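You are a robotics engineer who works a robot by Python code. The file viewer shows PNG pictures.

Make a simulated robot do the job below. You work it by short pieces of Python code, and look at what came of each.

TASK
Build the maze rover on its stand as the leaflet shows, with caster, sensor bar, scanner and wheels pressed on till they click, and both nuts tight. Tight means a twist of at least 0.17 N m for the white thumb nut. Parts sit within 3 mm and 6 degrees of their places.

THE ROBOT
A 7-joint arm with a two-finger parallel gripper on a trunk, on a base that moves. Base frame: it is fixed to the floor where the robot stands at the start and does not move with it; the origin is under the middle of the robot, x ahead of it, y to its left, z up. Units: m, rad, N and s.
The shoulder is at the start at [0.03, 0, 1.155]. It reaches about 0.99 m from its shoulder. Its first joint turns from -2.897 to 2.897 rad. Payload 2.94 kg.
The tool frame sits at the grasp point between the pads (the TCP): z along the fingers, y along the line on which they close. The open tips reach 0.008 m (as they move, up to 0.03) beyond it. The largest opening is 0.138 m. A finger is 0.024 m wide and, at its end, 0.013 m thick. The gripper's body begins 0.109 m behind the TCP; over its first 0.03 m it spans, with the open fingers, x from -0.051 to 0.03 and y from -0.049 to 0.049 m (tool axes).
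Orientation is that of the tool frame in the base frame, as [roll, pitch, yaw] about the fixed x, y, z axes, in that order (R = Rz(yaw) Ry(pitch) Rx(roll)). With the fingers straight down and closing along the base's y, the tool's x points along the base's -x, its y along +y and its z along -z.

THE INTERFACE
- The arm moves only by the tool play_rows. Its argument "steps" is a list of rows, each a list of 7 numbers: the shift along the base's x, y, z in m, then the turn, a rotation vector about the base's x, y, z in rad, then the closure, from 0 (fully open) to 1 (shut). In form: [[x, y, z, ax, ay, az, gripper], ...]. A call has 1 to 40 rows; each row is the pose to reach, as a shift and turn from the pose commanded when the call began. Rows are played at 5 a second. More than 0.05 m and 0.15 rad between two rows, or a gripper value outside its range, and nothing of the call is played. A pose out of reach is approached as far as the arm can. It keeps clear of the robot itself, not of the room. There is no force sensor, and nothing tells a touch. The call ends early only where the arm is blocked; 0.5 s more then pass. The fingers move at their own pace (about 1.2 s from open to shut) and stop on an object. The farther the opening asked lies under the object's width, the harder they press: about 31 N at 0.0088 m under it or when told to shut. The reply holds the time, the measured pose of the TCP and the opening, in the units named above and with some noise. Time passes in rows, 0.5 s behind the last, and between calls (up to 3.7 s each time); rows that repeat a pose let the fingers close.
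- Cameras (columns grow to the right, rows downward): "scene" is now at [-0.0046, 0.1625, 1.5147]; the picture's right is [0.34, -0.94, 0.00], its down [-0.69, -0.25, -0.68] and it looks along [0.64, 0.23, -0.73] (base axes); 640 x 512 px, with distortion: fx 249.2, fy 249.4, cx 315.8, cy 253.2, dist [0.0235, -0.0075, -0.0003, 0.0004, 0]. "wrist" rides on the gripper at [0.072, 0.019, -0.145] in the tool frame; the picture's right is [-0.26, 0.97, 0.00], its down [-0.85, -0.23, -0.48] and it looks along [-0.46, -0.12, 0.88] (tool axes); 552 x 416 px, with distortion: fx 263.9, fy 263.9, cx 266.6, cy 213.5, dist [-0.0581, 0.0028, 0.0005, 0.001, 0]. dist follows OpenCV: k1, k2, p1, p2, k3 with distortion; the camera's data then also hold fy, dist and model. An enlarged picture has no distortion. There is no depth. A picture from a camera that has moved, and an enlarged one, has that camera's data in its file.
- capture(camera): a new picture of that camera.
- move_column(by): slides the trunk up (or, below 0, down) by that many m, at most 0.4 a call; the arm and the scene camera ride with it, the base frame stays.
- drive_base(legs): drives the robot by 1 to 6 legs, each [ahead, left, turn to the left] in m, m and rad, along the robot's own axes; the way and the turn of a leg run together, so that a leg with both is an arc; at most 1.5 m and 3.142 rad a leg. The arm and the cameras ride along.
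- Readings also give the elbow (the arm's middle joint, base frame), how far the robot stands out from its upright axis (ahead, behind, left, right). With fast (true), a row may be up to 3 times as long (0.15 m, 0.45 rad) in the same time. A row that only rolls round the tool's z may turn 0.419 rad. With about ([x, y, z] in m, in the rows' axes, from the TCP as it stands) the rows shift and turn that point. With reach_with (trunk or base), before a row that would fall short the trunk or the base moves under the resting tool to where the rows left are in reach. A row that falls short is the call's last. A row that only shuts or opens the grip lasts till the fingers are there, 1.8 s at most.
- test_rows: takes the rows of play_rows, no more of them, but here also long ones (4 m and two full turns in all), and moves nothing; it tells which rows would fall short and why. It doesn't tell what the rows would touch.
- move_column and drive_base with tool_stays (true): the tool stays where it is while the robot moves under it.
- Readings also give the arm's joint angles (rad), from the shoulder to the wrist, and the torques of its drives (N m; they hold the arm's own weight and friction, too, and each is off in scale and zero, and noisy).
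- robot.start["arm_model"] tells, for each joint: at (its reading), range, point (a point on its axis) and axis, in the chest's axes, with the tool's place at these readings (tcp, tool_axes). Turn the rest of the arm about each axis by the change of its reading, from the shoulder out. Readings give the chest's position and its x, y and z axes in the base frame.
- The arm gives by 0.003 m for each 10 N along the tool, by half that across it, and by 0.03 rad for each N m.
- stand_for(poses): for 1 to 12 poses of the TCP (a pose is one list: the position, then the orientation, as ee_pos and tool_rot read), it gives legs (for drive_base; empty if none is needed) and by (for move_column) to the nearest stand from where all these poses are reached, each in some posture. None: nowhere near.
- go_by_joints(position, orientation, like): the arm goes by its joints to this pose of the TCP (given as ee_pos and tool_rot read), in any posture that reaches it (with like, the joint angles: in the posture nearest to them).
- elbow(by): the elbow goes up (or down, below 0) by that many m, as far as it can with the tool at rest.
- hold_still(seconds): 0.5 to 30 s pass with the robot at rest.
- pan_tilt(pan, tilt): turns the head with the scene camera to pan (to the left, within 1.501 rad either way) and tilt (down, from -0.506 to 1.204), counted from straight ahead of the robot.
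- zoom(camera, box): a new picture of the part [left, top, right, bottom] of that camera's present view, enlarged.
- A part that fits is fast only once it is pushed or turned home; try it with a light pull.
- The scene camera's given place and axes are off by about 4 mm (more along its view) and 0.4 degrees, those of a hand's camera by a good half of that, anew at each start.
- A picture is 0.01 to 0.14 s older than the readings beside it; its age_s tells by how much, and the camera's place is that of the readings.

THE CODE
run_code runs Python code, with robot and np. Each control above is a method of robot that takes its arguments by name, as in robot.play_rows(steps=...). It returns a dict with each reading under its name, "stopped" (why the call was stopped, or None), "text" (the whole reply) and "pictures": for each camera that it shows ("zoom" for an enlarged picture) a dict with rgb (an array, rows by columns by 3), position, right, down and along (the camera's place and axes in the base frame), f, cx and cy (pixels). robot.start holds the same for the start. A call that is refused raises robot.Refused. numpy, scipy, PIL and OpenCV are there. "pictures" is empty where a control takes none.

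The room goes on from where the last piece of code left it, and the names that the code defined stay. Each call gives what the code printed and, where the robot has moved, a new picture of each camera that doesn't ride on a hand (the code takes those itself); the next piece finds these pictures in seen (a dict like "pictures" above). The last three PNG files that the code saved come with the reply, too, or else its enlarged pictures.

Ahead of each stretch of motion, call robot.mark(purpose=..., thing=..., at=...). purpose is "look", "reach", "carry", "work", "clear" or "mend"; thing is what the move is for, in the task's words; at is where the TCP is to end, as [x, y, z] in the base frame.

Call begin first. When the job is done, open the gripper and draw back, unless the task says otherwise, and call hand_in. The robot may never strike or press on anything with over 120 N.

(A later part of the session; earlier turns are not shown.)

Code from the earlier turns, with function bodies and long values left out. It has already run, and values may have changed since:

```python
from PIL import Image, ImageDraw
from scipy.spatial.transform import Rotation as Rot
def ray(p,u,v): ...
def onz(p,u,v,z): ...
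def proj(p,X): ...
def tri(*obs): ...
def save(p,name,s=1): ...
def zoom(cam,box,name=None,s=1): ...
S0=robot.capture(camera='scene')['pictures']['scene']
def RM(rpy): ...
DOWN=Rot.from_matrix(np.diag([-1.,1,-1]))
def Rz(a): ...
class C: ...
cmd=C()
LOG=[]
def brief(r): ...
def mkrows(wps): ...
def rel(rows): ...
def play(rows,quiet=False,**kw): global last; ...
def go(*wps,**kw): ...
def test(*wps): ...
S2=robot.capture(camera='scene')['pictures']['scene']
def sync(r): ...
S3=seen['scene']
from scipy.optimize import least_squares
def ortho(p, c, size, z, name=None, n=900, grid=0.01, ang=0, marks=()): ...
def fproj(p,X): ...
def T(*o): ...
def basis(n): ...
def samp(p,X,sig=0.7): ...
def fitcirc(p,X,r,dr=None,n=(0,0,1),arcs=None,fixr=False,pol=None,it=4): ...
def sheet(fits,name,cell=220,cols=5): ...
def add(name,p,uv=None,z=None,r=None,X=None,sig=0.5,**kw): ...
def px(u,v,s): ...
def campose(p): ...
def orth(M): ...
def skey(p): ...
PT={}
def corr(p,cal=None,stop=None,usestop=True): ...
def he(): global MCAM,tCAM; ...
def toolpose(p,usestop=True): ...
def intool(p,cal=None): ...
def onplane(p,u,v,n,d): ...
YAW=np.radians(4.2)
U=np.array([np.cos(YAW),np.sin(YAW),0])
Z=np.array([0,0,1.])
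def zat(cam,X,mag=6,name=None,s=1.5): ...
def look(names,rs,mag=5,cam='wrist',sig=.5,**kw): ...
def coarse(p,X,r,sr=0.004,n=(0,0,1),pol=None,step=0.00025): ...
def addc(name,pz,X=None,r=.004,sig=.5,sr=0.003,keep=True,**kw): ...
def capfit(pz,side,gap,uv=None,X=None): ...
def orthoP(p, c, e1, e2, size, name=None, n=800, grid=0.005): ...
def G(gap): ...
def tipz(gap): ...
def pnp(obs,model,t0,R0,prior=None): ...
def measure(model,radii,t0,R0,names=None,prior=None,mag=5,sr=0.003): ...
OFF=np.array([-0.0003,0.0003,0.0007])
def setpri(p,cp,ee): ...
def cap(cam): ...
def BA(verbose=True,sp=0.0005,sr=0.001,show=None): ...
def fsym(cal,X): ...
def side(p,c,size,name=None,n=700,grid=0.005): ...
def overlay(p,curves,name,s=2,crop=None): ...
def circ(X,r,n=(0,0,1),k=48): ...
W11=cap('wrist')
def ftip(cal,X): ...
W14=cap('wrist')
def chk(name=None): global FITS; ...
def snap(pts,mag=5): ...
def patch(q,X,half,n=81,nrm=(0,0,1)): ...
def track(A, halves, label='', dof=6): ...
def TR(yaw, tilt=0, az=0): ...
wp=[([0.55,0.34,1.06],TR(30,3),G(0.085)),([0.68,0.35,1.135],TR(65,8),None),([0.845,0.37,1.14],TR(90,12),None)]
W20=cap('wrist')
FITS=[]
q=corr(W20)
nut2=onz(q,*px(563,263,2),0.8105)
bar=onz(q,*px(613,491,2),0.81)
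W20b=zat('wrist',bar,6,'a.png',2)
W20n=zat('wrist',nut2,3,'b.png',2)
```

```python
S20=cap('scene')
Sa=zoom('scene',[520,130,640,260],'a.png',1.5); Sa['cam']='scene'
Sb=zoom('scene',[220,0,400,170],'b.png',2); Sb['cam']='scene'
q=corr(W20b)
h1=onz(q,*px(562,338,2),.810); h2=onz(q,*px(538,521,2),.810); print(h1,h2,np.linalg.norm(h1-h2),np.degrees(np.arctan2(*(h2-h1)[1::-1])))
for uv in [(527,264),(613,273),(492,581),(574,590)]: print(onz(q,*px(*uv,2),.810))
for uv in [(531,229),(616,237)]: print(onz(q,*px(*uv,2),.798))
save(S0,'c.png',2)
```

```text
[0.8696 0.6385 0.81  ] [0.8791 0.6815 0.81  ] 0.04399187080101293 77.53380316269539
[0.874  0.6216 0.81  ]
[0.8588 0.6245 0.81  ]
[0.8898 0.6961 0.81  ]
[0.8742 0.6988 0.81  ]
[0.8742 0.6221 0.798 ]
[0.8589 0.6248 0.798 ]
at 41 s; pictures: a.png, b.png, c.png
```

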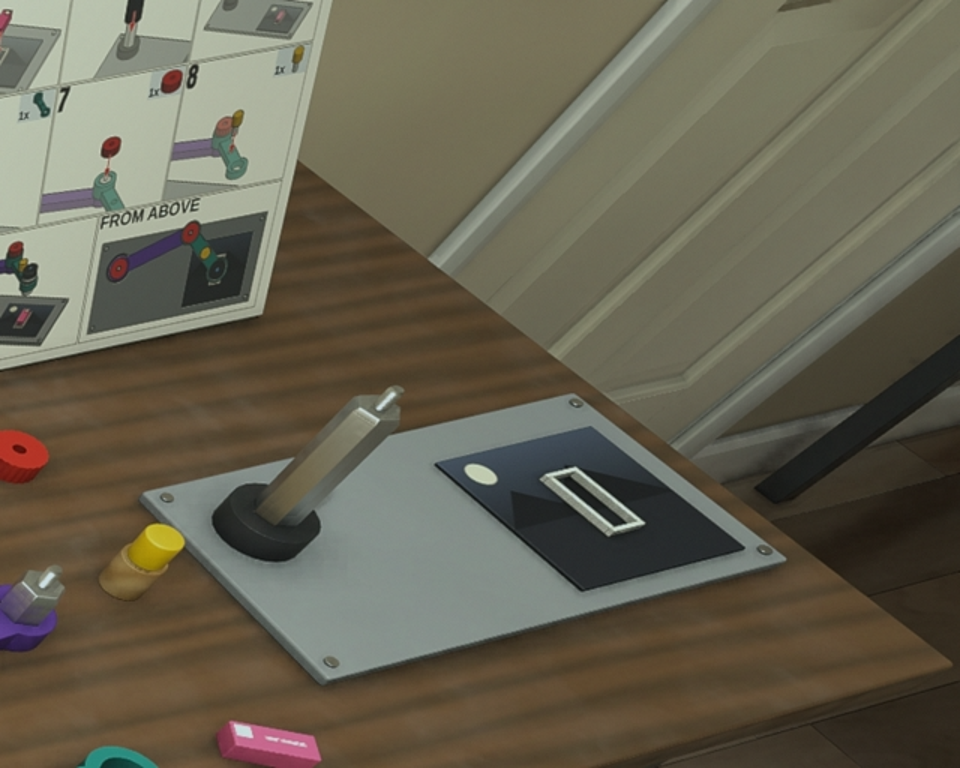

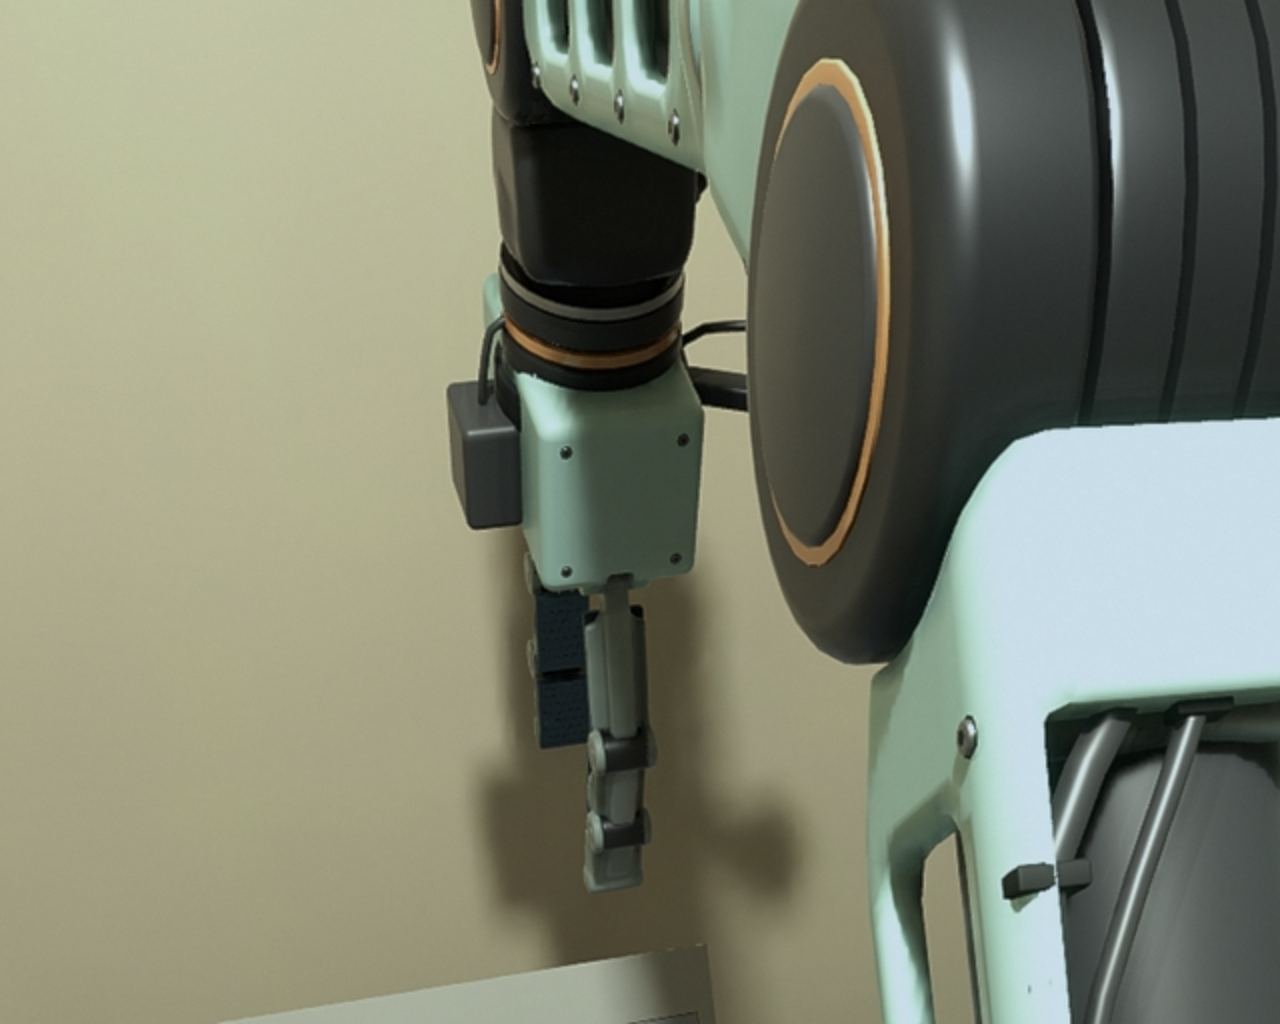

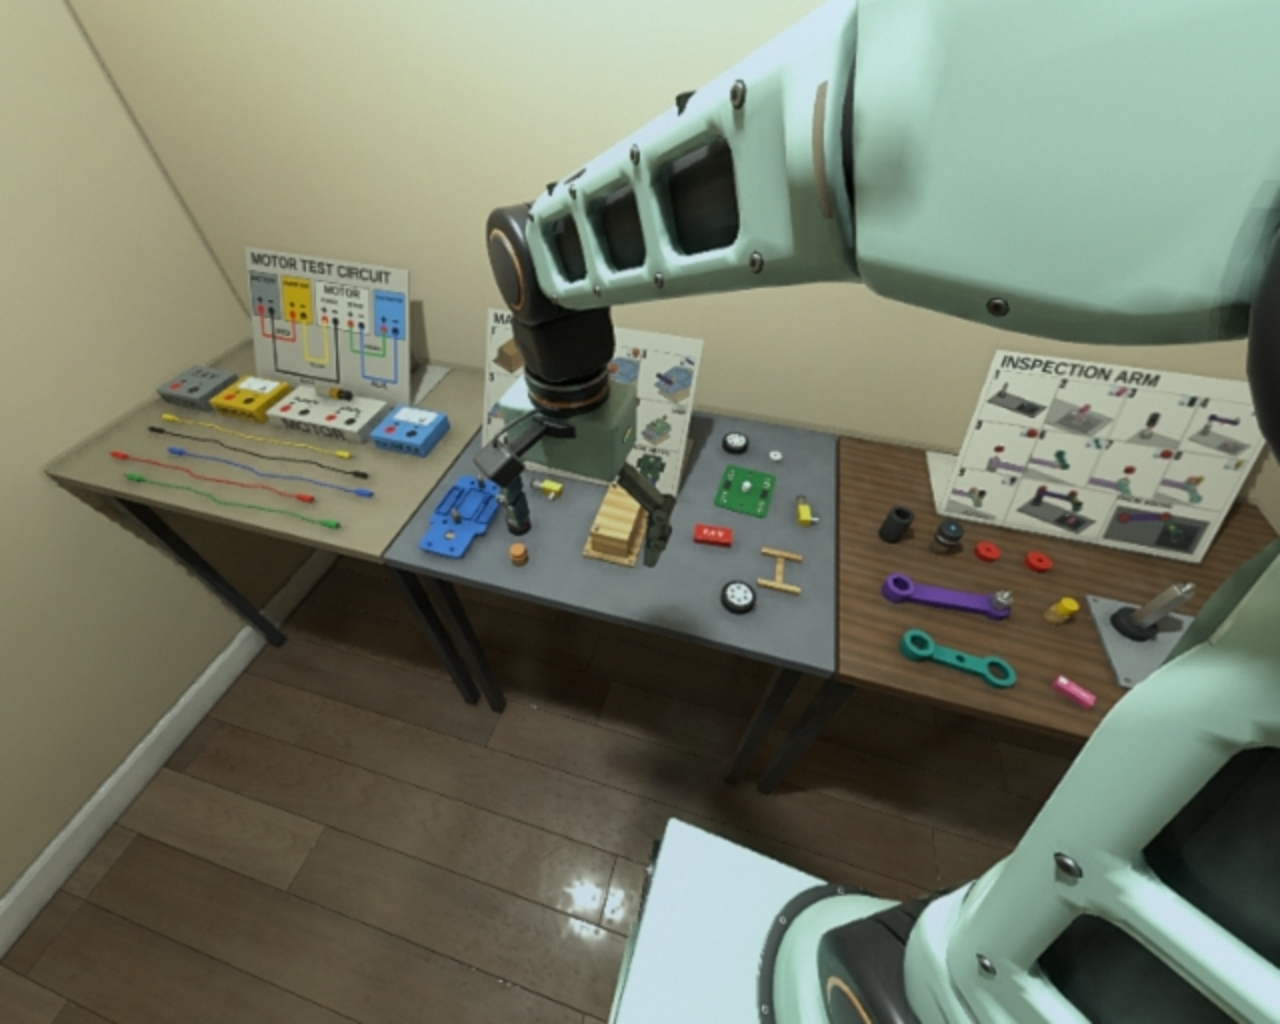

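```python
AM=robot.start['arm_model']; Q0=np.array(AM['at']); AP=np.array(AM['point']); AX=np.array(AM['axis']); AX/=np.linalg.norm(AX,axis=1)[:,None]
QR=np.array(AM['range']); T0=np.array(AM['tcp']); TA=orth(np.array(AM['tool_axes']).T)
def FK(q,chest=(0,0,1.155),head=0.):
    R=Rz(head).as_matrix(); t=np.array(chest,float); P=[];A=[];Rs=[]
    for i in range(7):
        P.append(R@AP[i]+t); A.append(R@AX[i])
        Ri=Rot.from_rotvec(AX[i]*(q[i]-Q0[i])).as_matrix()
        t=R@(AP[i]-Ri@AP[i])+t; R=R@Ri; Rs.append((R,t))
    return dict(P=np.array(P),A=np.array(A),tcp=R@T0+t,R=R@TA,links=Rs)
k20=FK(last['joint angles'],last['chest position']); print(k20['tcp'],last['ee_pos'],k20['P'],last['elbow'])
k0=FK(Q0,robot.start['chest position'])
def raydist(p,uv,a,d):
    o,e=ray(p,*uv); d=np.array(d)/np.linalg.norm(d); n=np.cross(e,d); n/=np.linalg.norm(n)
    s=np.linalg.lstsq(np.stack([e,-d],1),a-o,rcond=None)[0]
    return round(float((o-a)@n)*1e3,1),round(float(s[1])*1e3,1)
q=corr(S0)
print('forearm (dist from axis, along from wrist)')
for uv in [(560,307),(650,300),(760,290),(855,280),(1000,330),(1150,342),(535,203),(600,160),(700,100),(800,30)]: print(uv,raydist(q,px(*uv,2),k0['P'][5],-k0['A'][4]))
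print('wrist housing, dist from wrist centre')
for uv in [(487,235),(495,208),(520,204),(500,290)]:
    o,e=ray(q,*px(*uv,2)); w=k0['P'][5]-o; print(uv,np.linalg.norm(w-(w@e)*e)*1e3)
print('tool axis dist')
for uv in [(517,335),(612,335),(526,385),(609,385)]: print(uv,raydist(q,px(*uv,2),k0['tcp'],-k0['R'][:,2]))
q=corr(Sb)
for uv in [(494,150),(697,200),(501,290),(684,300),(470,30)]: print('Sb',uv,raydist(q,px(*uv,2),k20['tcp'],-k20['R'][:,2]))
def box(x,y,z,k=12):
    pts=[]; c=[x,y,z]
    for ax in range(3):
        for i in (0,1):
            for j in (0,1):
                P=np.zeros((k,3)); P[:,ax]=np.linspace(*c[ax],k); P[:,(ax+1)%3]=c[(ax+1)%3][i]; P[:,(ax+2)%3]=c[(ax+2)%3][j]; pts.append(P)
    return np.vstack(pts)
body=box((-.030,.030),(-.049,.049),(-.170,-.109)); 
tp,tR=toolpose(W20)
overlay(Sb,[tp+tR.apply(body)],'a.png')
overlay(S0,[k0['tcp']+body@k0['R'].T],None,s=4); Image.fromarray(overlay(S0,[k0['tcp']+body@k0['R'].T],None,s=6)[500:1800,1300:2300]).save('b.png')
```

```text
[0.8439 0.3695 1.141 ] [0.8444, 0.3706, 1.1405] [[0.1933 0.3488 1.0155]
 [0.1933 0.3488 1.1555]
 [0.2586 0.3484 1.2416]
 [0.4381 0.3494 1.4217]
 [0.5536 0.3539 1.4401]
 [0.789  0.3659 1.4074]
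 [0.8032 0.3669 1.3388]] [0.4394, 0.3512, 1.4181]
forearm (dist from axis, along from wrist)
(560, 307) (30.1, -5.8)
(650, 300) (32.7, 105.7)
(760, 290) (34.1, 179.9)
(855, 280) (34.5, 219.1)
(1000, 330) (49.1, 262.2)
(1150, 342) (51.7, 288.5)
(535, 203) (-28.7, 11.1)
(600, 160) (-28.9, 94.4)
(700, 100) (-27.7, 164.9)
(800, 30) (-28.7, 207.4)
wrist housing, dist from wrist centre
(487, 235) 41.010111141999886
(495, 208) 41.2139902033677
(520, 204) 32.489601352738894
(500, 290) 40.775543922037215
tool axis dist
(517, 335) (-31.6, 222.0)
(612, 335) (34.8, 217.7)
(526, 385) (-31.5, 181.8)
(609, 385) (31.5, 176.2)
Sb (494, 150) (-32.2, 224.9)
Sb (697, 200) (33.9, 215.0)
Sb (501, 290) (-31.7, 185.8)
Sb (684, 300) (31.5, 185.9)
Sb (470, 30) (-38.0, 254.5)
at 41 s; pictures: a.png, b.png
```

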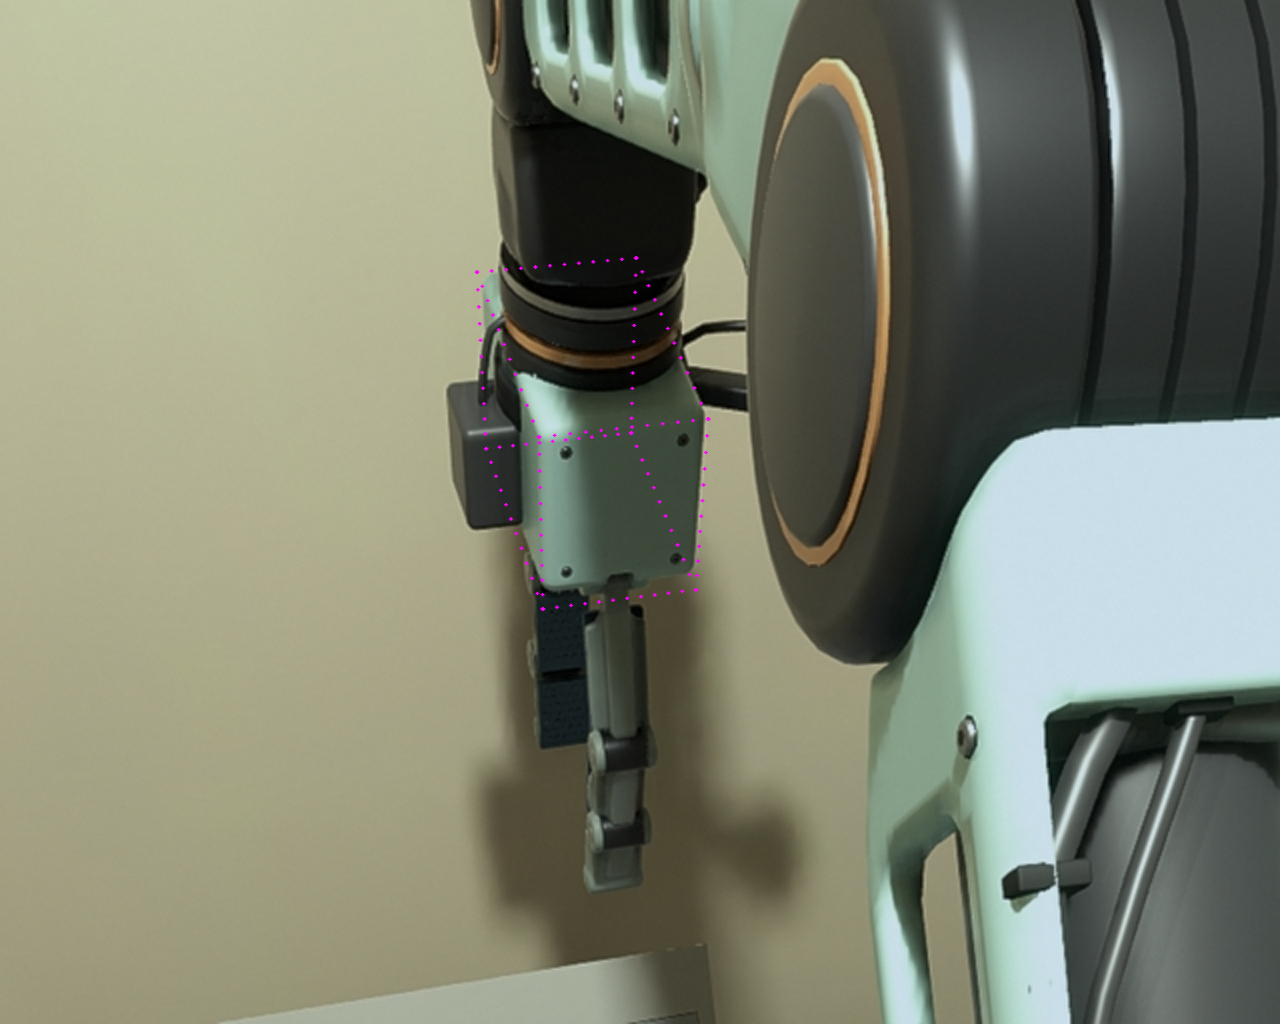

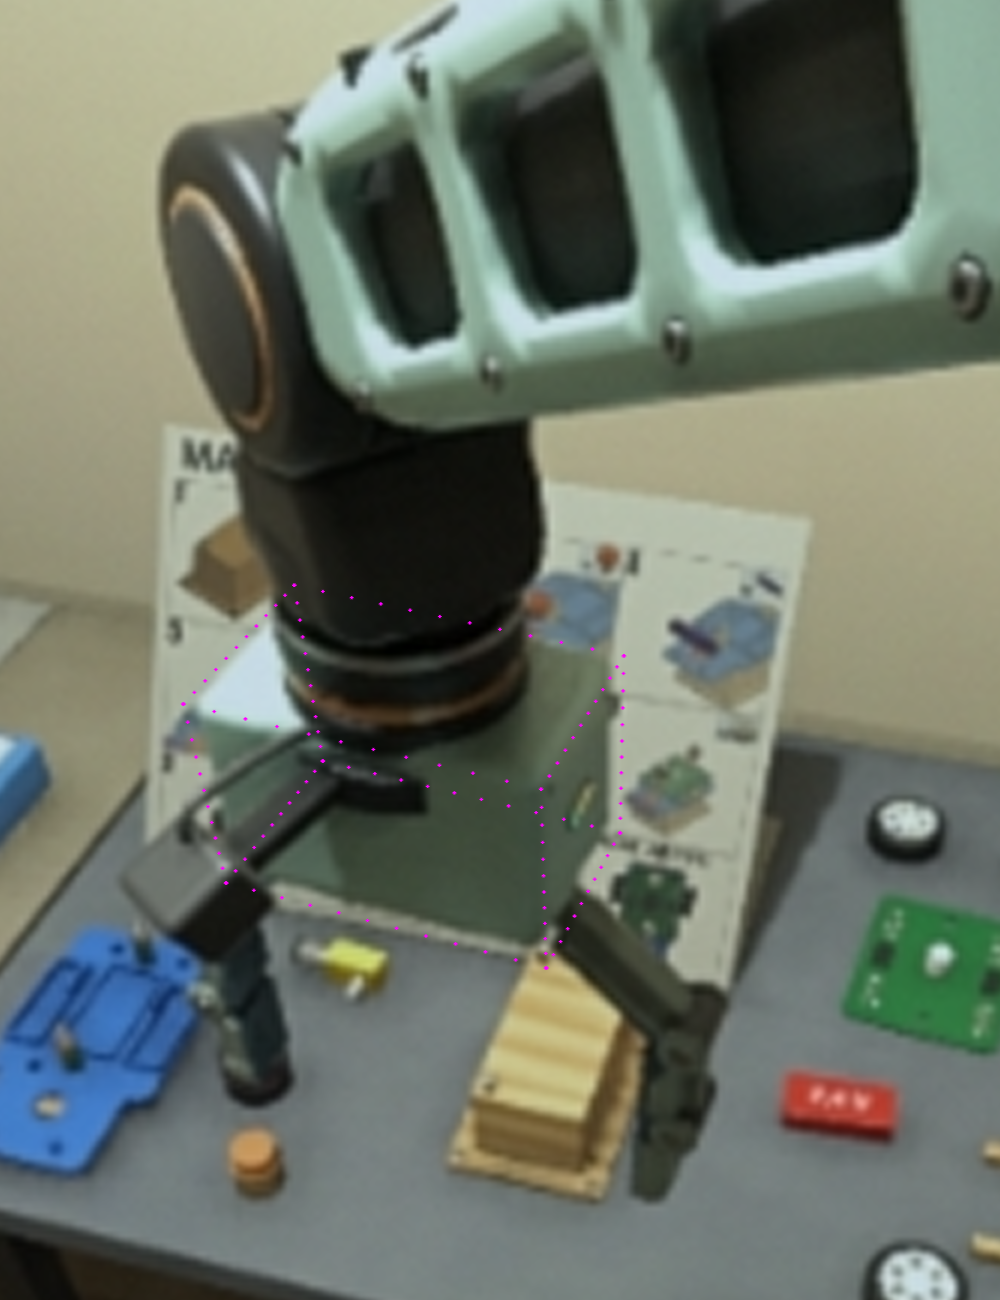

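```python
print('R knee hub',tri((corr(W11),*px(237,143,2)),(corr(W14),*px(373,62,2))))
print('L knee',[onz(corr(W11),*px(*uv,2),0.47) for uv in [(512,110),(405,135),(455,143)]],[onz(corr(W14),*px(*uv,2),0.47) for uv in [(655,35),(555,65)]])
print('legs',onz(corr(S2),258,359,0),onz(corr(S2),244,355,0),onz(corr(S2),381,395,0))
print('table front', onz(corr(S3),191,373,.798)@U, onz(corr(S3),191,373,.798))
def IK(p,R,chest,q0,head=0.,w3=0.3):
    def f(q):
        k=FK(q,chest,head); return np.r_[(k['tcp']-p)*100,Rot.from_matrix(k['R']@R.as_matrix().T).as_rotvec()*30,w3*q[2]]
    s=least_squares(f,np.clip(q0,QR[:,0]+1e-3,QR[:,1]-1e-3),bounds=(QR[:,0],QR[:,1])); return s.x,np.abs(s.fun[:6]).max()
LT=[np.array([0.8105,0.3217,1.066]),np.array([0.780,0.7385,1.066])]; LB=[np.array([0.657,0.313,0.798]),np.array([0.627,0.729,0.798])]
_s,_t=np.meshgrid(np.linspace(0,1,85),np.linspace(0,1,62)); _s=_s.reshape(-1,1);_t=_t.reshape(-1,1)
LEAF=(LB[0]*(1-_s)+LB[1]*_s)*(1-_t)+(LT[0]*(1-_s)+LT[1]*_s)*_t
from scipy.spatial import cKDTree
LK=cKDTree(LEAF)
def handpts(gap):
    h=gap/2
    return np.vstack([box((-.03,.03),(-.049,.049),(-.17,-.109)),box((-.051,-.03),(-.025,.025),(-.17,-.115)),box((.05,.098),(0,.04),(-.175,-.135)),
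        box((-.014,.014),(h,h+.028),(-.07,tipz(gap)-.03)),box((-.014,.014),(-h-.028,-h),(-.07,tipz(gap)-.03)),box((-.012,.012),(-h-.013,h+.013),(0,tipz(gap)))])
def clear(q,chest,gap,head=0.):
    k=FK(q,chest,head); H=k['tcp']+handpts(gap)@k['R'].T; w=k['P'][5]
    fa=w-np.linspace(0,.35,36)[:,None]*k['A'][4]; ra=np.where(np.linspace(0,.35,36)>.22,.06,.038)
    wr=w+np.linspace(0,.1,11)[:,None]*k['R'][:,2]
    return dict(hand_leaf=LK.query(H)[0].min(),fore_leaf=(LK.query(fa)[0]-ra).min(),wrist_leaf=LK.query(wr)[0].min()-.042,wall=0.993-max((H@U).max(),(wr@U).max()+.042),low=H[:,2].min())
barc=np.array([0.8743,0.660,0.810]); BY=77.5-4.2
for chest in ([0.175,0.51,1.155],[0.175,0.51,1.23],[0.19,0.50,1.155],[0.19,0.50,1.23],[0.18,0.53,1.20]):
    print(chest)
    for z in (0.83,0.95,1.11):
        qq,e=IK(np.r_[barc[:2],z],TR(BY,2),chest,np.array(last['joint angles'])); print('  ',z,np.round(qq,2),round(e,2),{k_:round(v,3) for k_,v in clear(qq,chest,.035).items()})
    qq,e=IK(np.array([.442,.378,.893]),TR(90),chest,np.array(last['joint angles'])); print('   place',np.round(qq,2),round(e,2))
```

```text
R knee hub (array([0.2902, 0.2518, 0.4313]), [0.0009, 0.0009])
L knee [array([0.3221, 0.5313, 0.47  ]), array([0.3227, 0.4296, 0.47  ]), array([0.3386, 0.4735, 0.47  ])] [array([0.3254, 0.5289, 0.47  ]), array([0.333 , 0.4315, 0.47  ])]
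legs [0.3969 0.727  0.    ] [0.389  0.8169 0.    ] [0.459  0.0106 0.    ]
table front 0.39729480702756564 [0.3427 0.758  0.798 ]
[0.175, 0.51, 1.155]
   0.83 [-0.22  1.25  0.    0.82 -0.01  1.04 -1.13] 0.0 {'hand_leaf': np.float64(0.045), 'fore_leaf': np.float64(0.031), 'wrist_leaf': np.float64(0.038), 'wall': np.float64(0.021), 'low': np.float64(0.799)}
   0.95 [-0.22  1.07  0.    0.81 -0.01  1.23 -1.13] 0.0 {'hand_leaf': np.float64(0.024), 'fore_leaf': np.float64(0.135), 'wrist_leaf': np.float64(0.058), 'wall': np.float64(0.021), 'low': np.float64(0.919)}
   1.11 [-0.22  1.15  0.    0.19 -0.01  1.76 -1.13] 0.02 {'hand_leaf': np.float64(0.058), 'fore_leaf': np.float64(0.24), 'wrist_leaf': np.float64(0.189), 'wall': np.float64(0.021), 'low': np.float64(1.079)}
   place [ 0.51  0.29 -0.    2.55 -0.    0.3  -2.15] 0.0
[0.175, 0.51, 1.23]
   0.83 [-0.22  1.4  -0.    0.72 -0.01  0.98 -1.13] 0.0 {'hand_leaf': np.float64(0.045), 'fore_leaf': np.float64(0.034), 'wrist_leaf': np.float64(0.038), 'wall': np.float64(0.021), 'low': np.float64(0.799)}
   0.95 [-0.22  1.17  0.    0.84 -0.01  1.1  -1.13] 0.0 {'hand_leaf': np.float64(0.024), 'fore_leaf': np.float64(0.137), 'wrist_leaf': np.float64(0.058), 'wall': np.float64(0.021), 'low': np.float64(0.919)}
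   1.11 [-0.22  1.02  0.    0.67 -0.01  1.42 -1.13] 0.0 {'hand_leaf': np.float64(0.058), 'fore_leaf': np.float64(0.285), 'wrist_leaf': np.float64(0.189), 'wall': np.float64(0.021), 'low': np.float64(1.079)}
   place [ 0.51  0.58 -0.    2.53 -0.    0.04 -2.15] 0.0
[0.19, 0.5, 1.155]
   0.83 [-0.24  1.2  -0.    0.92 -0.01  0.99 -1.11] 0.0 {'hand_leaf': np.float64(0.045), 'fore_leaf': np.float64(0.034), 'wrist_leaf': np.float64(0.038), 'wall': np.float64(0.021), 'low': np.float64(0.799)}
   0.95 [-0.24  1.02  0.    0.91 -0.01  1.17 -1.11] 0.0 {'hand_leaf': np.float64(0.024), 'fore_leaf': np.float64(0.136), 'wrist_leaf': np.float64(0.058), 'wall': np.float64(0.021), 'low': np.float64(0.919)}
   1.11 [-0.24  0.97  0.    0.55 -0.01  1.59 -1.11] 0.0 {'hand_leaf': np.float64(0.058), 'fore_leaf': np.float64(0.273), 'wrist_leaf': np.float64(0.189), 'wall': np.float64(0.021), 'low': np.float64(1.079)}
   place [ 0.46  0.29 -0.05  2.57  0.04  0.31 -2.19] 0.67
[0.19, 0.5, 1.23]
   0.83 [-0.24  1.35 -0.    0.84 -0.01  0.92 -1.11] 0.0 {'hand_leaf': np.float64(0.045), 'fore_leaf': np.float64(0.037), 'wrist_leaf': np.float64(0.038), 'wall': np.float64(0.021), 'low': np.float64(0.799)}
   0.95 [-0.24  1.12  0.    0.94 -0.01  1.05 -1.11] 0.0 {'hand_leaf': np.float64(0.024), 'fore_leaf': np.float64(0.137), 'wrist_leaf': np.float64(0.058), 'wall': np.float64(0.021), 'low': np.float64(0.919)}
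   1.11 [-0.24  0.96  0.    0.79 -0.01  1.36 -1.11] 0.0 {'hand_leaf': np.float64(0.058), 'fore_leaf': np.float64(0.287), 'wrist_leaf': np.float64(0.189), 'wall': np.float64(0.021), 'low': np.float64(1.079)}
   place [ 0.48  0.57 -0.03  2.57  0.86  0.02 -3.  ] 0.28
[0.18, 0.53, 1.2]
   0.83 [-0.19  1.3   0.    0.85 -0.01  0.96 -1.15] 0.0 {'hand_leaf': np.float64(0.045), 'fore_leaf': np.float64(0.035), 'wrist_leaf': np.float64(0.038), 'wall': np.float64(0.021), 'low': np.float64(0.799)}
   0.95 [-0.19  1.09  0.    0.91 -0.    1.11 -1.16] 0.0 {'hand_leaf': np.float64(0.024), 'fore_leaf': np.float64(0.137), 'wrist_leaf': np.float64(0.058), 'wall': np.float64(0.021), 'low': np.float64(0.919)}
   1.11 [-0.19  0.97  0.    0.68 -0.    1.46 -1.16] 0.0 {'hand_leaf': np.float64(0.058), 'fore_leaf': np.float64(0.283), 'wrist_leaf': np.float64(0.189), 'wall': np.float64(0.021), 'low': np.float64(1.079)}
   place [ 0.58  0.47 -0.    2.53 -0.    0.15 -2.22] 0.0
at 41 s; pictures: none, as the robot has not moved
```

```python
def drive(legs,**kw):
    global last
    r=robot.drive_base(legs=legs,**kw); last=r
    p=robot.capture(camera='wrist')['pictures']['wrist']; p['cam']='wrist'; t,R=toolpose(p,False)
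    cmd.p=(t+np.array(r['ee_pos']))/2-OFF; cmd.R=Rot.concatenate([R,RM(r['tool_rot'])]).mean()
    LOG.append((cmd.p.copy(),cmd.R,cmd.g,{k:v for k,v in r.items() if k!='pictures'})); print(r['text']); return r
robot.mark(purpose='reach',thing='sensor bar',at=[0.874,0.66,0.83])
r=drive([[0.017,0.181,0.0]])
W21=cap('wrist'); save(W21,'w.png',2)
```

```text
time_s: 47.1
ee_pos: [0.8588, 0.5295, 1.1407]
tool_rot: [-2.933, 0.001, -1.499]
finger_gap: 0.0846
joint angles: [0.007, 0.641, 0.066, 1.075, -0.035, 1.218, -1.592]
joint torques: [-0.52, -20.7, 0.33, -8.4, -0.04, -0.43, 0.04]
elbow: [0.4511, 0.5099, 1.4198]
trunk travel left (down, up): [-0.375, 0.078]
robot x, y, heading: [0.1784, 0.5113, 0.003]
stands out: [0.74, 0.283, 0.283, 0.283]
chest position: [0.1789, 0.5083, 1.1544]
chest axes: [[1.0, 0.0007, 0.0], [-0.0007, 1.0, 0.0], [0.0, 0.0, 1.0]]
head pan, tilt: [-0.201, 0.949]
stopped in leg 1: the robot was blocked (the scanner: something stands in the base's way); the commanded pose is now the measured one
at 47 s; pictures: scene, w.png
```

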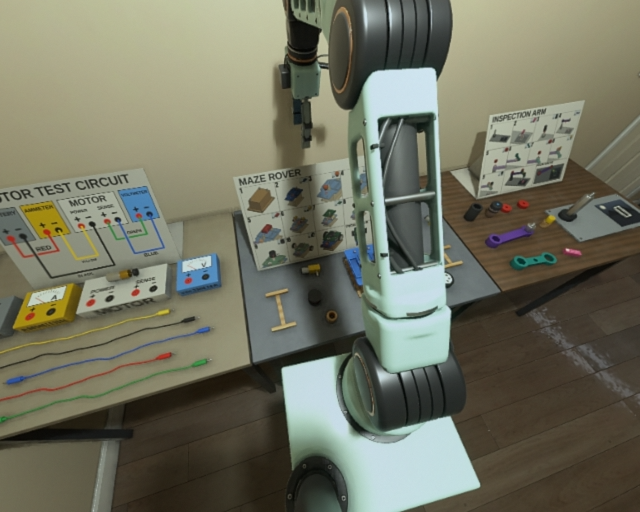

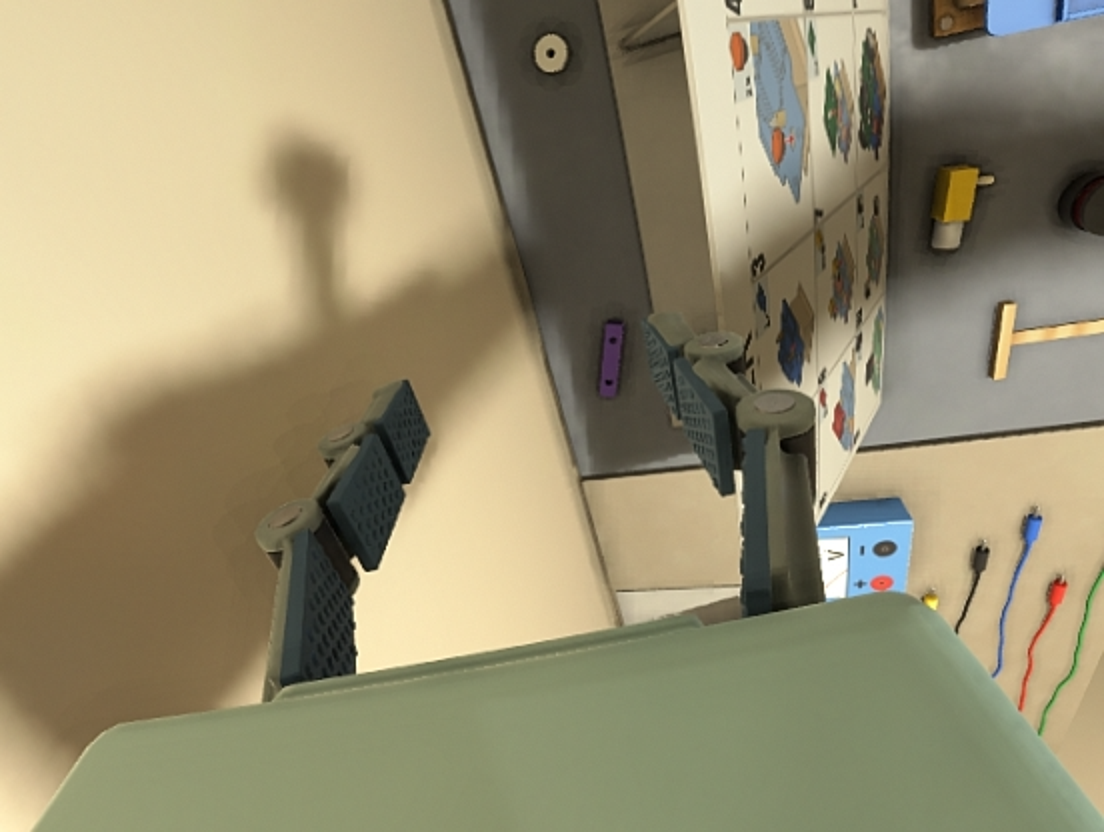

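```python
FITS=[]
W21b=zat('wrist',barc,6,'a.png',1.5); W21n=zat('wrist',nut2,6)
for pz in (W20b,W21b):
    addc('barA',pz,h1,r=.0036,sr=.004,pol=[1,1,1]); addc('barB',pz,h2,r=.0036,sr=.004,pol=[1,1,1])
for pz in (W20n,W21n): addc('nut2',pz,nut2,r=.003,sr=.004,pol=[1,1,1])
look(['sBL'],[.0037],mag=6,sr=.004,sig=1)
sheet(FITS,'c.png',cols=7,cell=170)
BA(False,show=['barA','barB','nut2'])
S21=cap('scene')
print('leaf top L',tri((corr(S3),172.5,181),(corr(S2),258.5,157.5),(corr(S21),233.5,177.5)))
q=corr(W21)
for uv in [(679,5),(697,150),(716,300)]:
    print('top rear edge u at z=1.064:',onz(q,*px(*uv,2),1.064)@U)
q=corr(W20n)
for uv in [(750,225),(805,570)]: print('top rear edge u at z=1.064:',onz(q,*px(*uv,2),1.064)@U)
```

```text
rms/sig 0.33 bad []
scene mm [-2.02 -1.04 -0.05] deg [-0.105  0.247 -0.217] sd [1.21 1.34 1.58] [0.097 0.086 0.082]
wrist mm [ 0.68  0.51 -3.74] deg [-0.226  0.219 -0.026] sd [0.31 0.45 1.24] [0.085 0.073 0.065]
   barA [0.8696 0.6384 0.8098] [0.67 1.12 2.53]
   barB [0.8789 0.6814 0.8099] [0.73 1.41 2.75]
   nut2 [0.8875 0.4009 0.8094] [0.7  0.56 1.98]
leaf top L (array([0.7735, 0.7368, 1.0655]), [0.0006, 0.0006, 0.0004])
top rear edge u at z=1.064: 0.8324066766515997
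top rear edge u at z=1.064: 0.8328073811094997
top rear edge u at z=1.064: 0.8324216671987588
top rear edge u at z=1.064: 0.8322124232998626
top rear edge u at z=1.064: 0.8324514521903801
at 47 s; pictures: a.png, c.png
```

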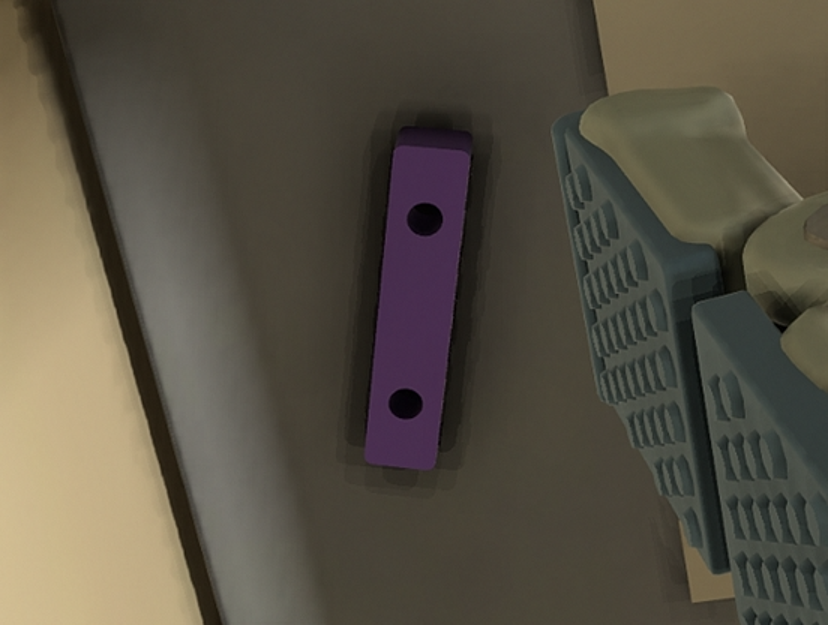

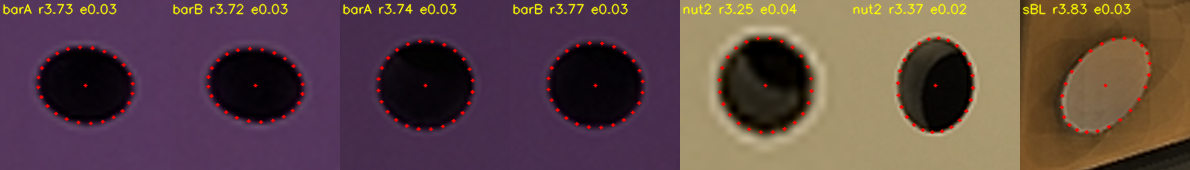

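```python
barc=(PT['barA']+PT['barB'])/2; d=PT['barB']-PT['barA']; BY=np.degrees(np.arctan2(d[1],d[0])-YAW); print(barc,BY)
def check(wps,show=False):
    q=np.array(last['joint angles']); worst={}; ch=last['chest position']; hd=np.arctan2(last['chest axes'][0][1],last['chest axes'][0][0]); qs=[]
    for p,R,g in mkrows(wps):
        q,e=IK(p,R,ch,q,hd); c=clear(q,ch,.1377*(1-g),hd); c['-ik']=-e; qs.append(q)
        if show: print(np.round(p,3),np.round(q,2),{k_:round(float(v),3) for k_,v in c.items()})
        for k_,v in c.items(): worst[k_]=min(worst.get(k_,9),round(float(v),3))
    print(worst,'q end',np.round(q,2),'q4 range',np.round([min(x[3] for x in qs),max(x[3] for x in qs)],2)); test(*wps)
wp=[([0.872,0.585,1.115],TR(83,7),G(0.05)),([0.876,0.64,1.04],TR(BY+2,3),G(0.036)),([barc[0]+.002,barc[1],0.96],TR(BY,1.5),None),([barc[0],barc[1],0.872],TR(BY,1),None,0.035)]
check(wp,True)
```

```text
[0.8743 0.6599 0.8099] 73.53598431523287
[0.866 0.557 1.128] [-0.07  0.72  0.    0.97 -0.    1.29 -1.51] {'hand_leaf': 0.04, 'fore_leaf': 0.293, 'wrist_leaf': 0.193, 'wall': 0.028, 'low': 1.092, '-ik': -0.0}
[0.872 0.585 1.115] [-0.12  0.8   0.    0.85 -0.01  1.37 -1.4 ] {'hand_leaf': 0.048, 'fore_leaf': 0.284, 'wrist_leaf': 0.186, 'wall': 0.027, 'low': 1.081, '-ik': -0.0}
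[0.873 0.603 1.09 ] [-0.14  0.85  0.    0.84 -0.01  1.36 -1.33] {'hand_leaf': 0.037, 'fore_leaf': 0.261, 'wrist_leaf': 0.164, 'wall': 0.026, 'low': 1.057, '-ik': -0.0}
[0.875 0.622 1.065] [-0.17  0.9   0.    0.81 -0.01  1.36 -1.26] {'hand_leaf': 0.035, 'fore_leaf': 0.239, 'wrist_leaf': 0.143, 'wall': 0.025, 'low': 1.032, '-ik': -0.0}
[0.876 0.64  1.04 ] [-0.2   0.96  0.    0.77 -0.01  1.36 -1.19] {'hand_leaf': 0.039, 'fore_leaf': 0.216, 'wrist_leaf': 0.124, 'wall': 0.023, 'low': 1.008, '-ik': -0.0}
[0.876 0.65  1.   ] [-0.21  1.01  0.    0.79 -0.01  1.3  -1.16] {'hand_leaf': 0.039, 'fore_leaf': 0.18, 'wrist_leaf': 0.092, 'wall': 0.021, 'low': 0.969, '-ik': -0.0}
[0.876 0.66  0.96 ] [-0.22  1.07  0.    0.79 -0.    1.26 -1.13] {'hand_leaf': 0.032, 'fore_leaf': 0.145, 'wrist_leaf': 0.066, 'wall': 0.018, 'low': 0.929, '-ik': -0.0}
[0.876 0.66  0.931] [-0.22  1.1   0.    0.81 -0.    1.21 -1.13] {'hand_leaf': 0.02, 'fore_leaf': 0.119, 'wrist_leaf': 0.051, 'wall': 0.018, 'low': 0.9, '-ik': -0.0}
[0.875 0.66  0.901] [-0.22  1.14  0.    0.82 -0.    1.16 -1.13] {'hand_leaf': 0.02, 'fore_leaf': 0.093, 'wrist_leaf': 0.044, 'wall': 0.019, 'low': 0.871, '-ik': -0.0}
[0.874 0.66  0.872] [-0.22  1.18  0.    0.83 -0.    1.12 -1.13] {'hand_leaf': 0.027, 'fore_leaf': 0.068, 'wrist_leaf': 0.043, 'wall': 0.019, 'low': 0.841, '-ik': -0.0}
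{'hand_leaf': 0.02, 'fore_leaf': 0.068, 'wrist_leaf': 0.043, 'wall': 0.018, 'low': 0.841, '-ik': -0.0} q end [-0.22  1.18  0.    0.83 -0.    1.12 -1.13] q4 range [0.77 0.97]
every row is in reach
at 47 s; pictures: scene
```

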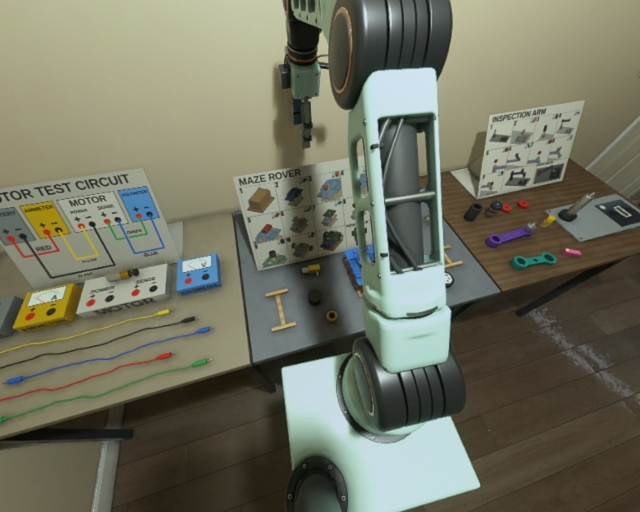

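```python
wp=[w+(0.035,) if len(w)==3 else w for w in wp]
r=go(*wp)
W22=cap('wrist'); save(W22,'w.png',2); FITS=[]
look(['barA','barB'],[.0037,.0037],mag=4,sr=.004,pol=[1,1,1]); print([f['X']-PT[n] for n,f in FITS])
W22b=zat('wrist',barc,3,'a.png',2)
print(clear(np.array(r['joint angles']),r['chest position'],r['finger_gap']))
```

```text
t 49.7 pos [0.8743, 0.6601, 0.8722] err mm [0.  0.2 0.2] rot err deg [-0.1   0.09  0.16] gap 0.0366 stopped None
   q [-0.211, 1.185, 0.033, 0.82, -0.038, 1.122, -1.119] tau [-0.31, -25.59, -0.09, -7.53, -0.06, -0.1, -0.01]
   extra {"joints allow a turn about the tool's z of": [4.363, -2.094]}
[array([-0.0006,  0.0002,  0.    ]), array([-0.0004,  0.0006,  0.    ])]
{'hand_leaf': np.float64(0.027855798695566106), 'fore_leaf': np.float64(0.06675071239308847), 'wrist_leaf': np.float64(0.04340962944324355), 'wall': np.float64(0.018976108550669224), 'low': np.float64(0.839648610195156)}
at 50 s; pictures: scene, w.png, a.png
```

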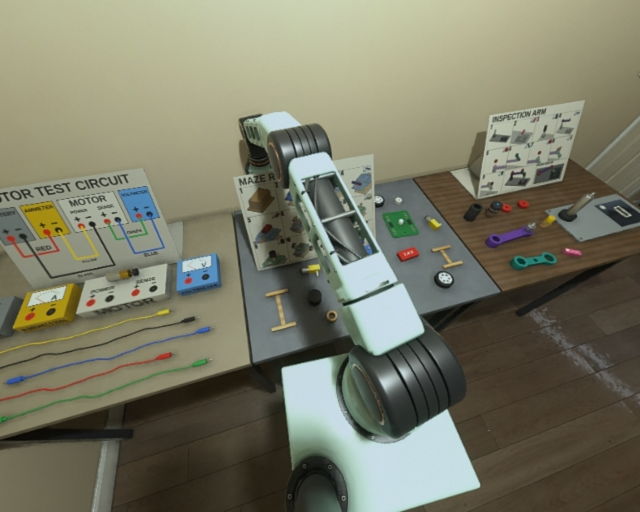

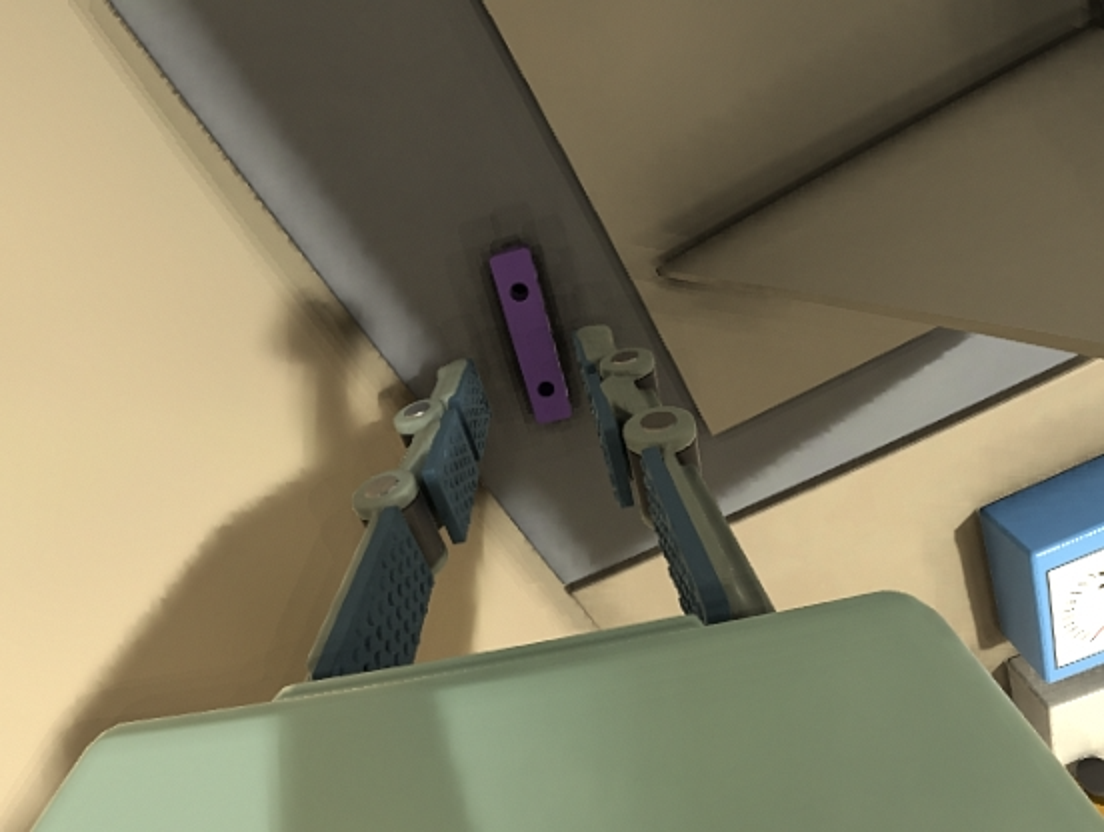

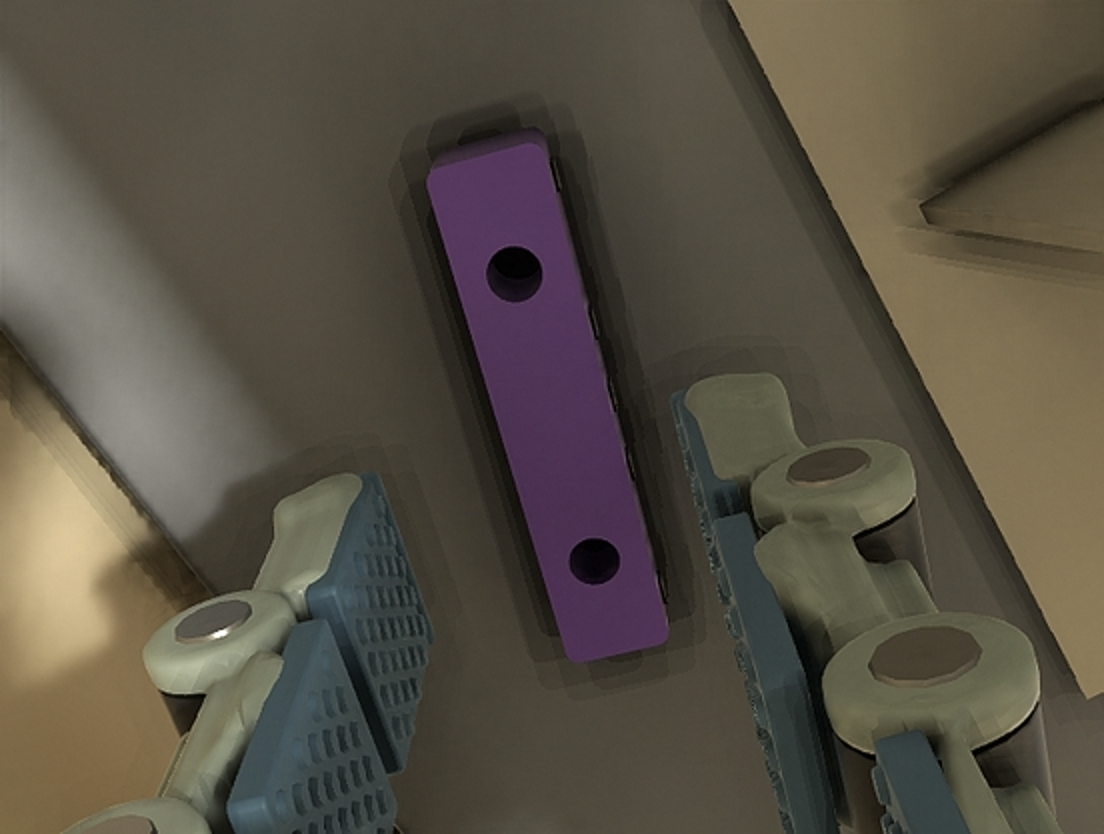

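```python
BA(False,show=['barA','barB'])
barc=(PT['barA']+PT['barB'])/2; d=PT['barB']-PT['barA']; bdir=d*[1,1,0]/np.linalg.norm(d[:2]); BY=np.degrees(np.arctan2(d[1],d[0])-YAW)
Rb=TR(BY,2.2,BY-90)
tipp=barc+0.0265*bdir; tipp[2]=barc[2]-0.0095
gp=tipp-Rb.apply([0,0,tipz(.016)])-OFF
print(gp)
wp=[(gp+0.017*Z,Rb,G(0.034),0.025),(gp,None,None,0.01),(None,None,G(0.004)),(None,None,None)]
check(wp)
```

```text
rms/sig 0.33 bad []
scene mm [-1.8  -0.78 -0.05] deg [-0.077  0.227 -0.232] sd [1.18 1.32 1.56] [0.093 0.084 0.081]
wrist mm [ 0.57  0.44 -3.98] deg [-0.262  0.246 -0.038] sd [0.29 0.44 1.22] [0.078 0.067 0.064]
   barA [0.8692 0.6382 0.8109] [0.54 0.71 2.06]
   barB [0.8786 0.6814 0.8106] [0.63 1.13 2.54]
[0.8787 0.6857 0.8296]
{'hand_leaf': 0.034, 'fore_leaf': 0.032, 'wrist_leaf': 0.044, 'wall': 0.015, 'low': 0.798, '-ik': -0.0} q end [-0.27  1.28  0.    0.75 -0.02  1.08 -1.08] q4 range [0.75 0.8 ]
every row is in reach
at 50 s; pictures: scene
```

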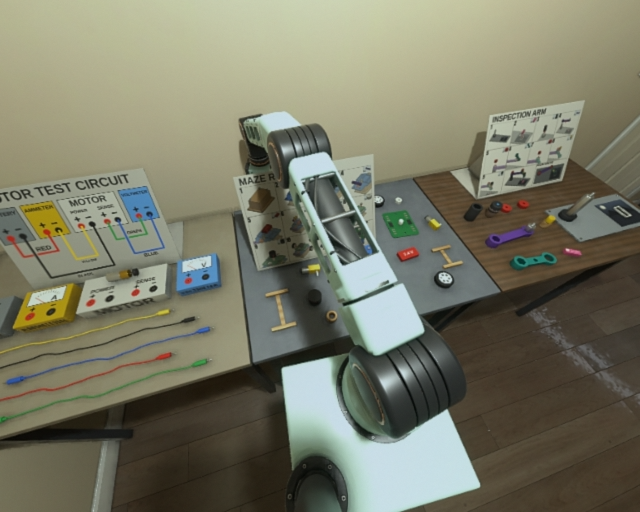

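```python
gp=gp+0.0012*Z
r=go((gp+0.017*Z,Rb,G(0.032),0.025),(gp,None,G(0.03),0.01),(None,None,G(0.004)),(None,None,None))
W23=cap('wrist'); save(W23,'w.png',2); FITS=[]
W23b=zat('wrist',barc,2.6,'a.png',2)
tp,tR=toolpose(W23)
for n in ('barA','barB'):
    f=addc(n,W23b,r=.0037,sr=.003,keep=False,pol=[1,1,1]); print(n,f['X']-PT[n],tR.inv().apply(f['X']-tp),f['r'])
```

```text
t 51.6 pos [0.8794, 0.6856, 0.8315] err mm [ 0.7 -0.1  0.7] rot err deg [ 0.27 -0.13 -0.13] gap 0.016 stopped None
   q [-0.253, 1.274, 0.026, 0.759, -0.045, 1.075, -1.068] tau [-0.53, -25.63, 0.09, -7.56, 0.0, -0.1, 0.01]
   extra {"joints allow a turn about the tool's z of": [4.363, -2.094]}
barA [-0.0001  0.      0.    ] [ 0.0485 -0.      0.0203] 0.0037455781116516196
barB [ 0.     -0.0004  0.    ] [ 0.0047 -0.0001  0.0208] 0.003741751800459478
at 52 s; pictures: scene, w.png, a.png
```

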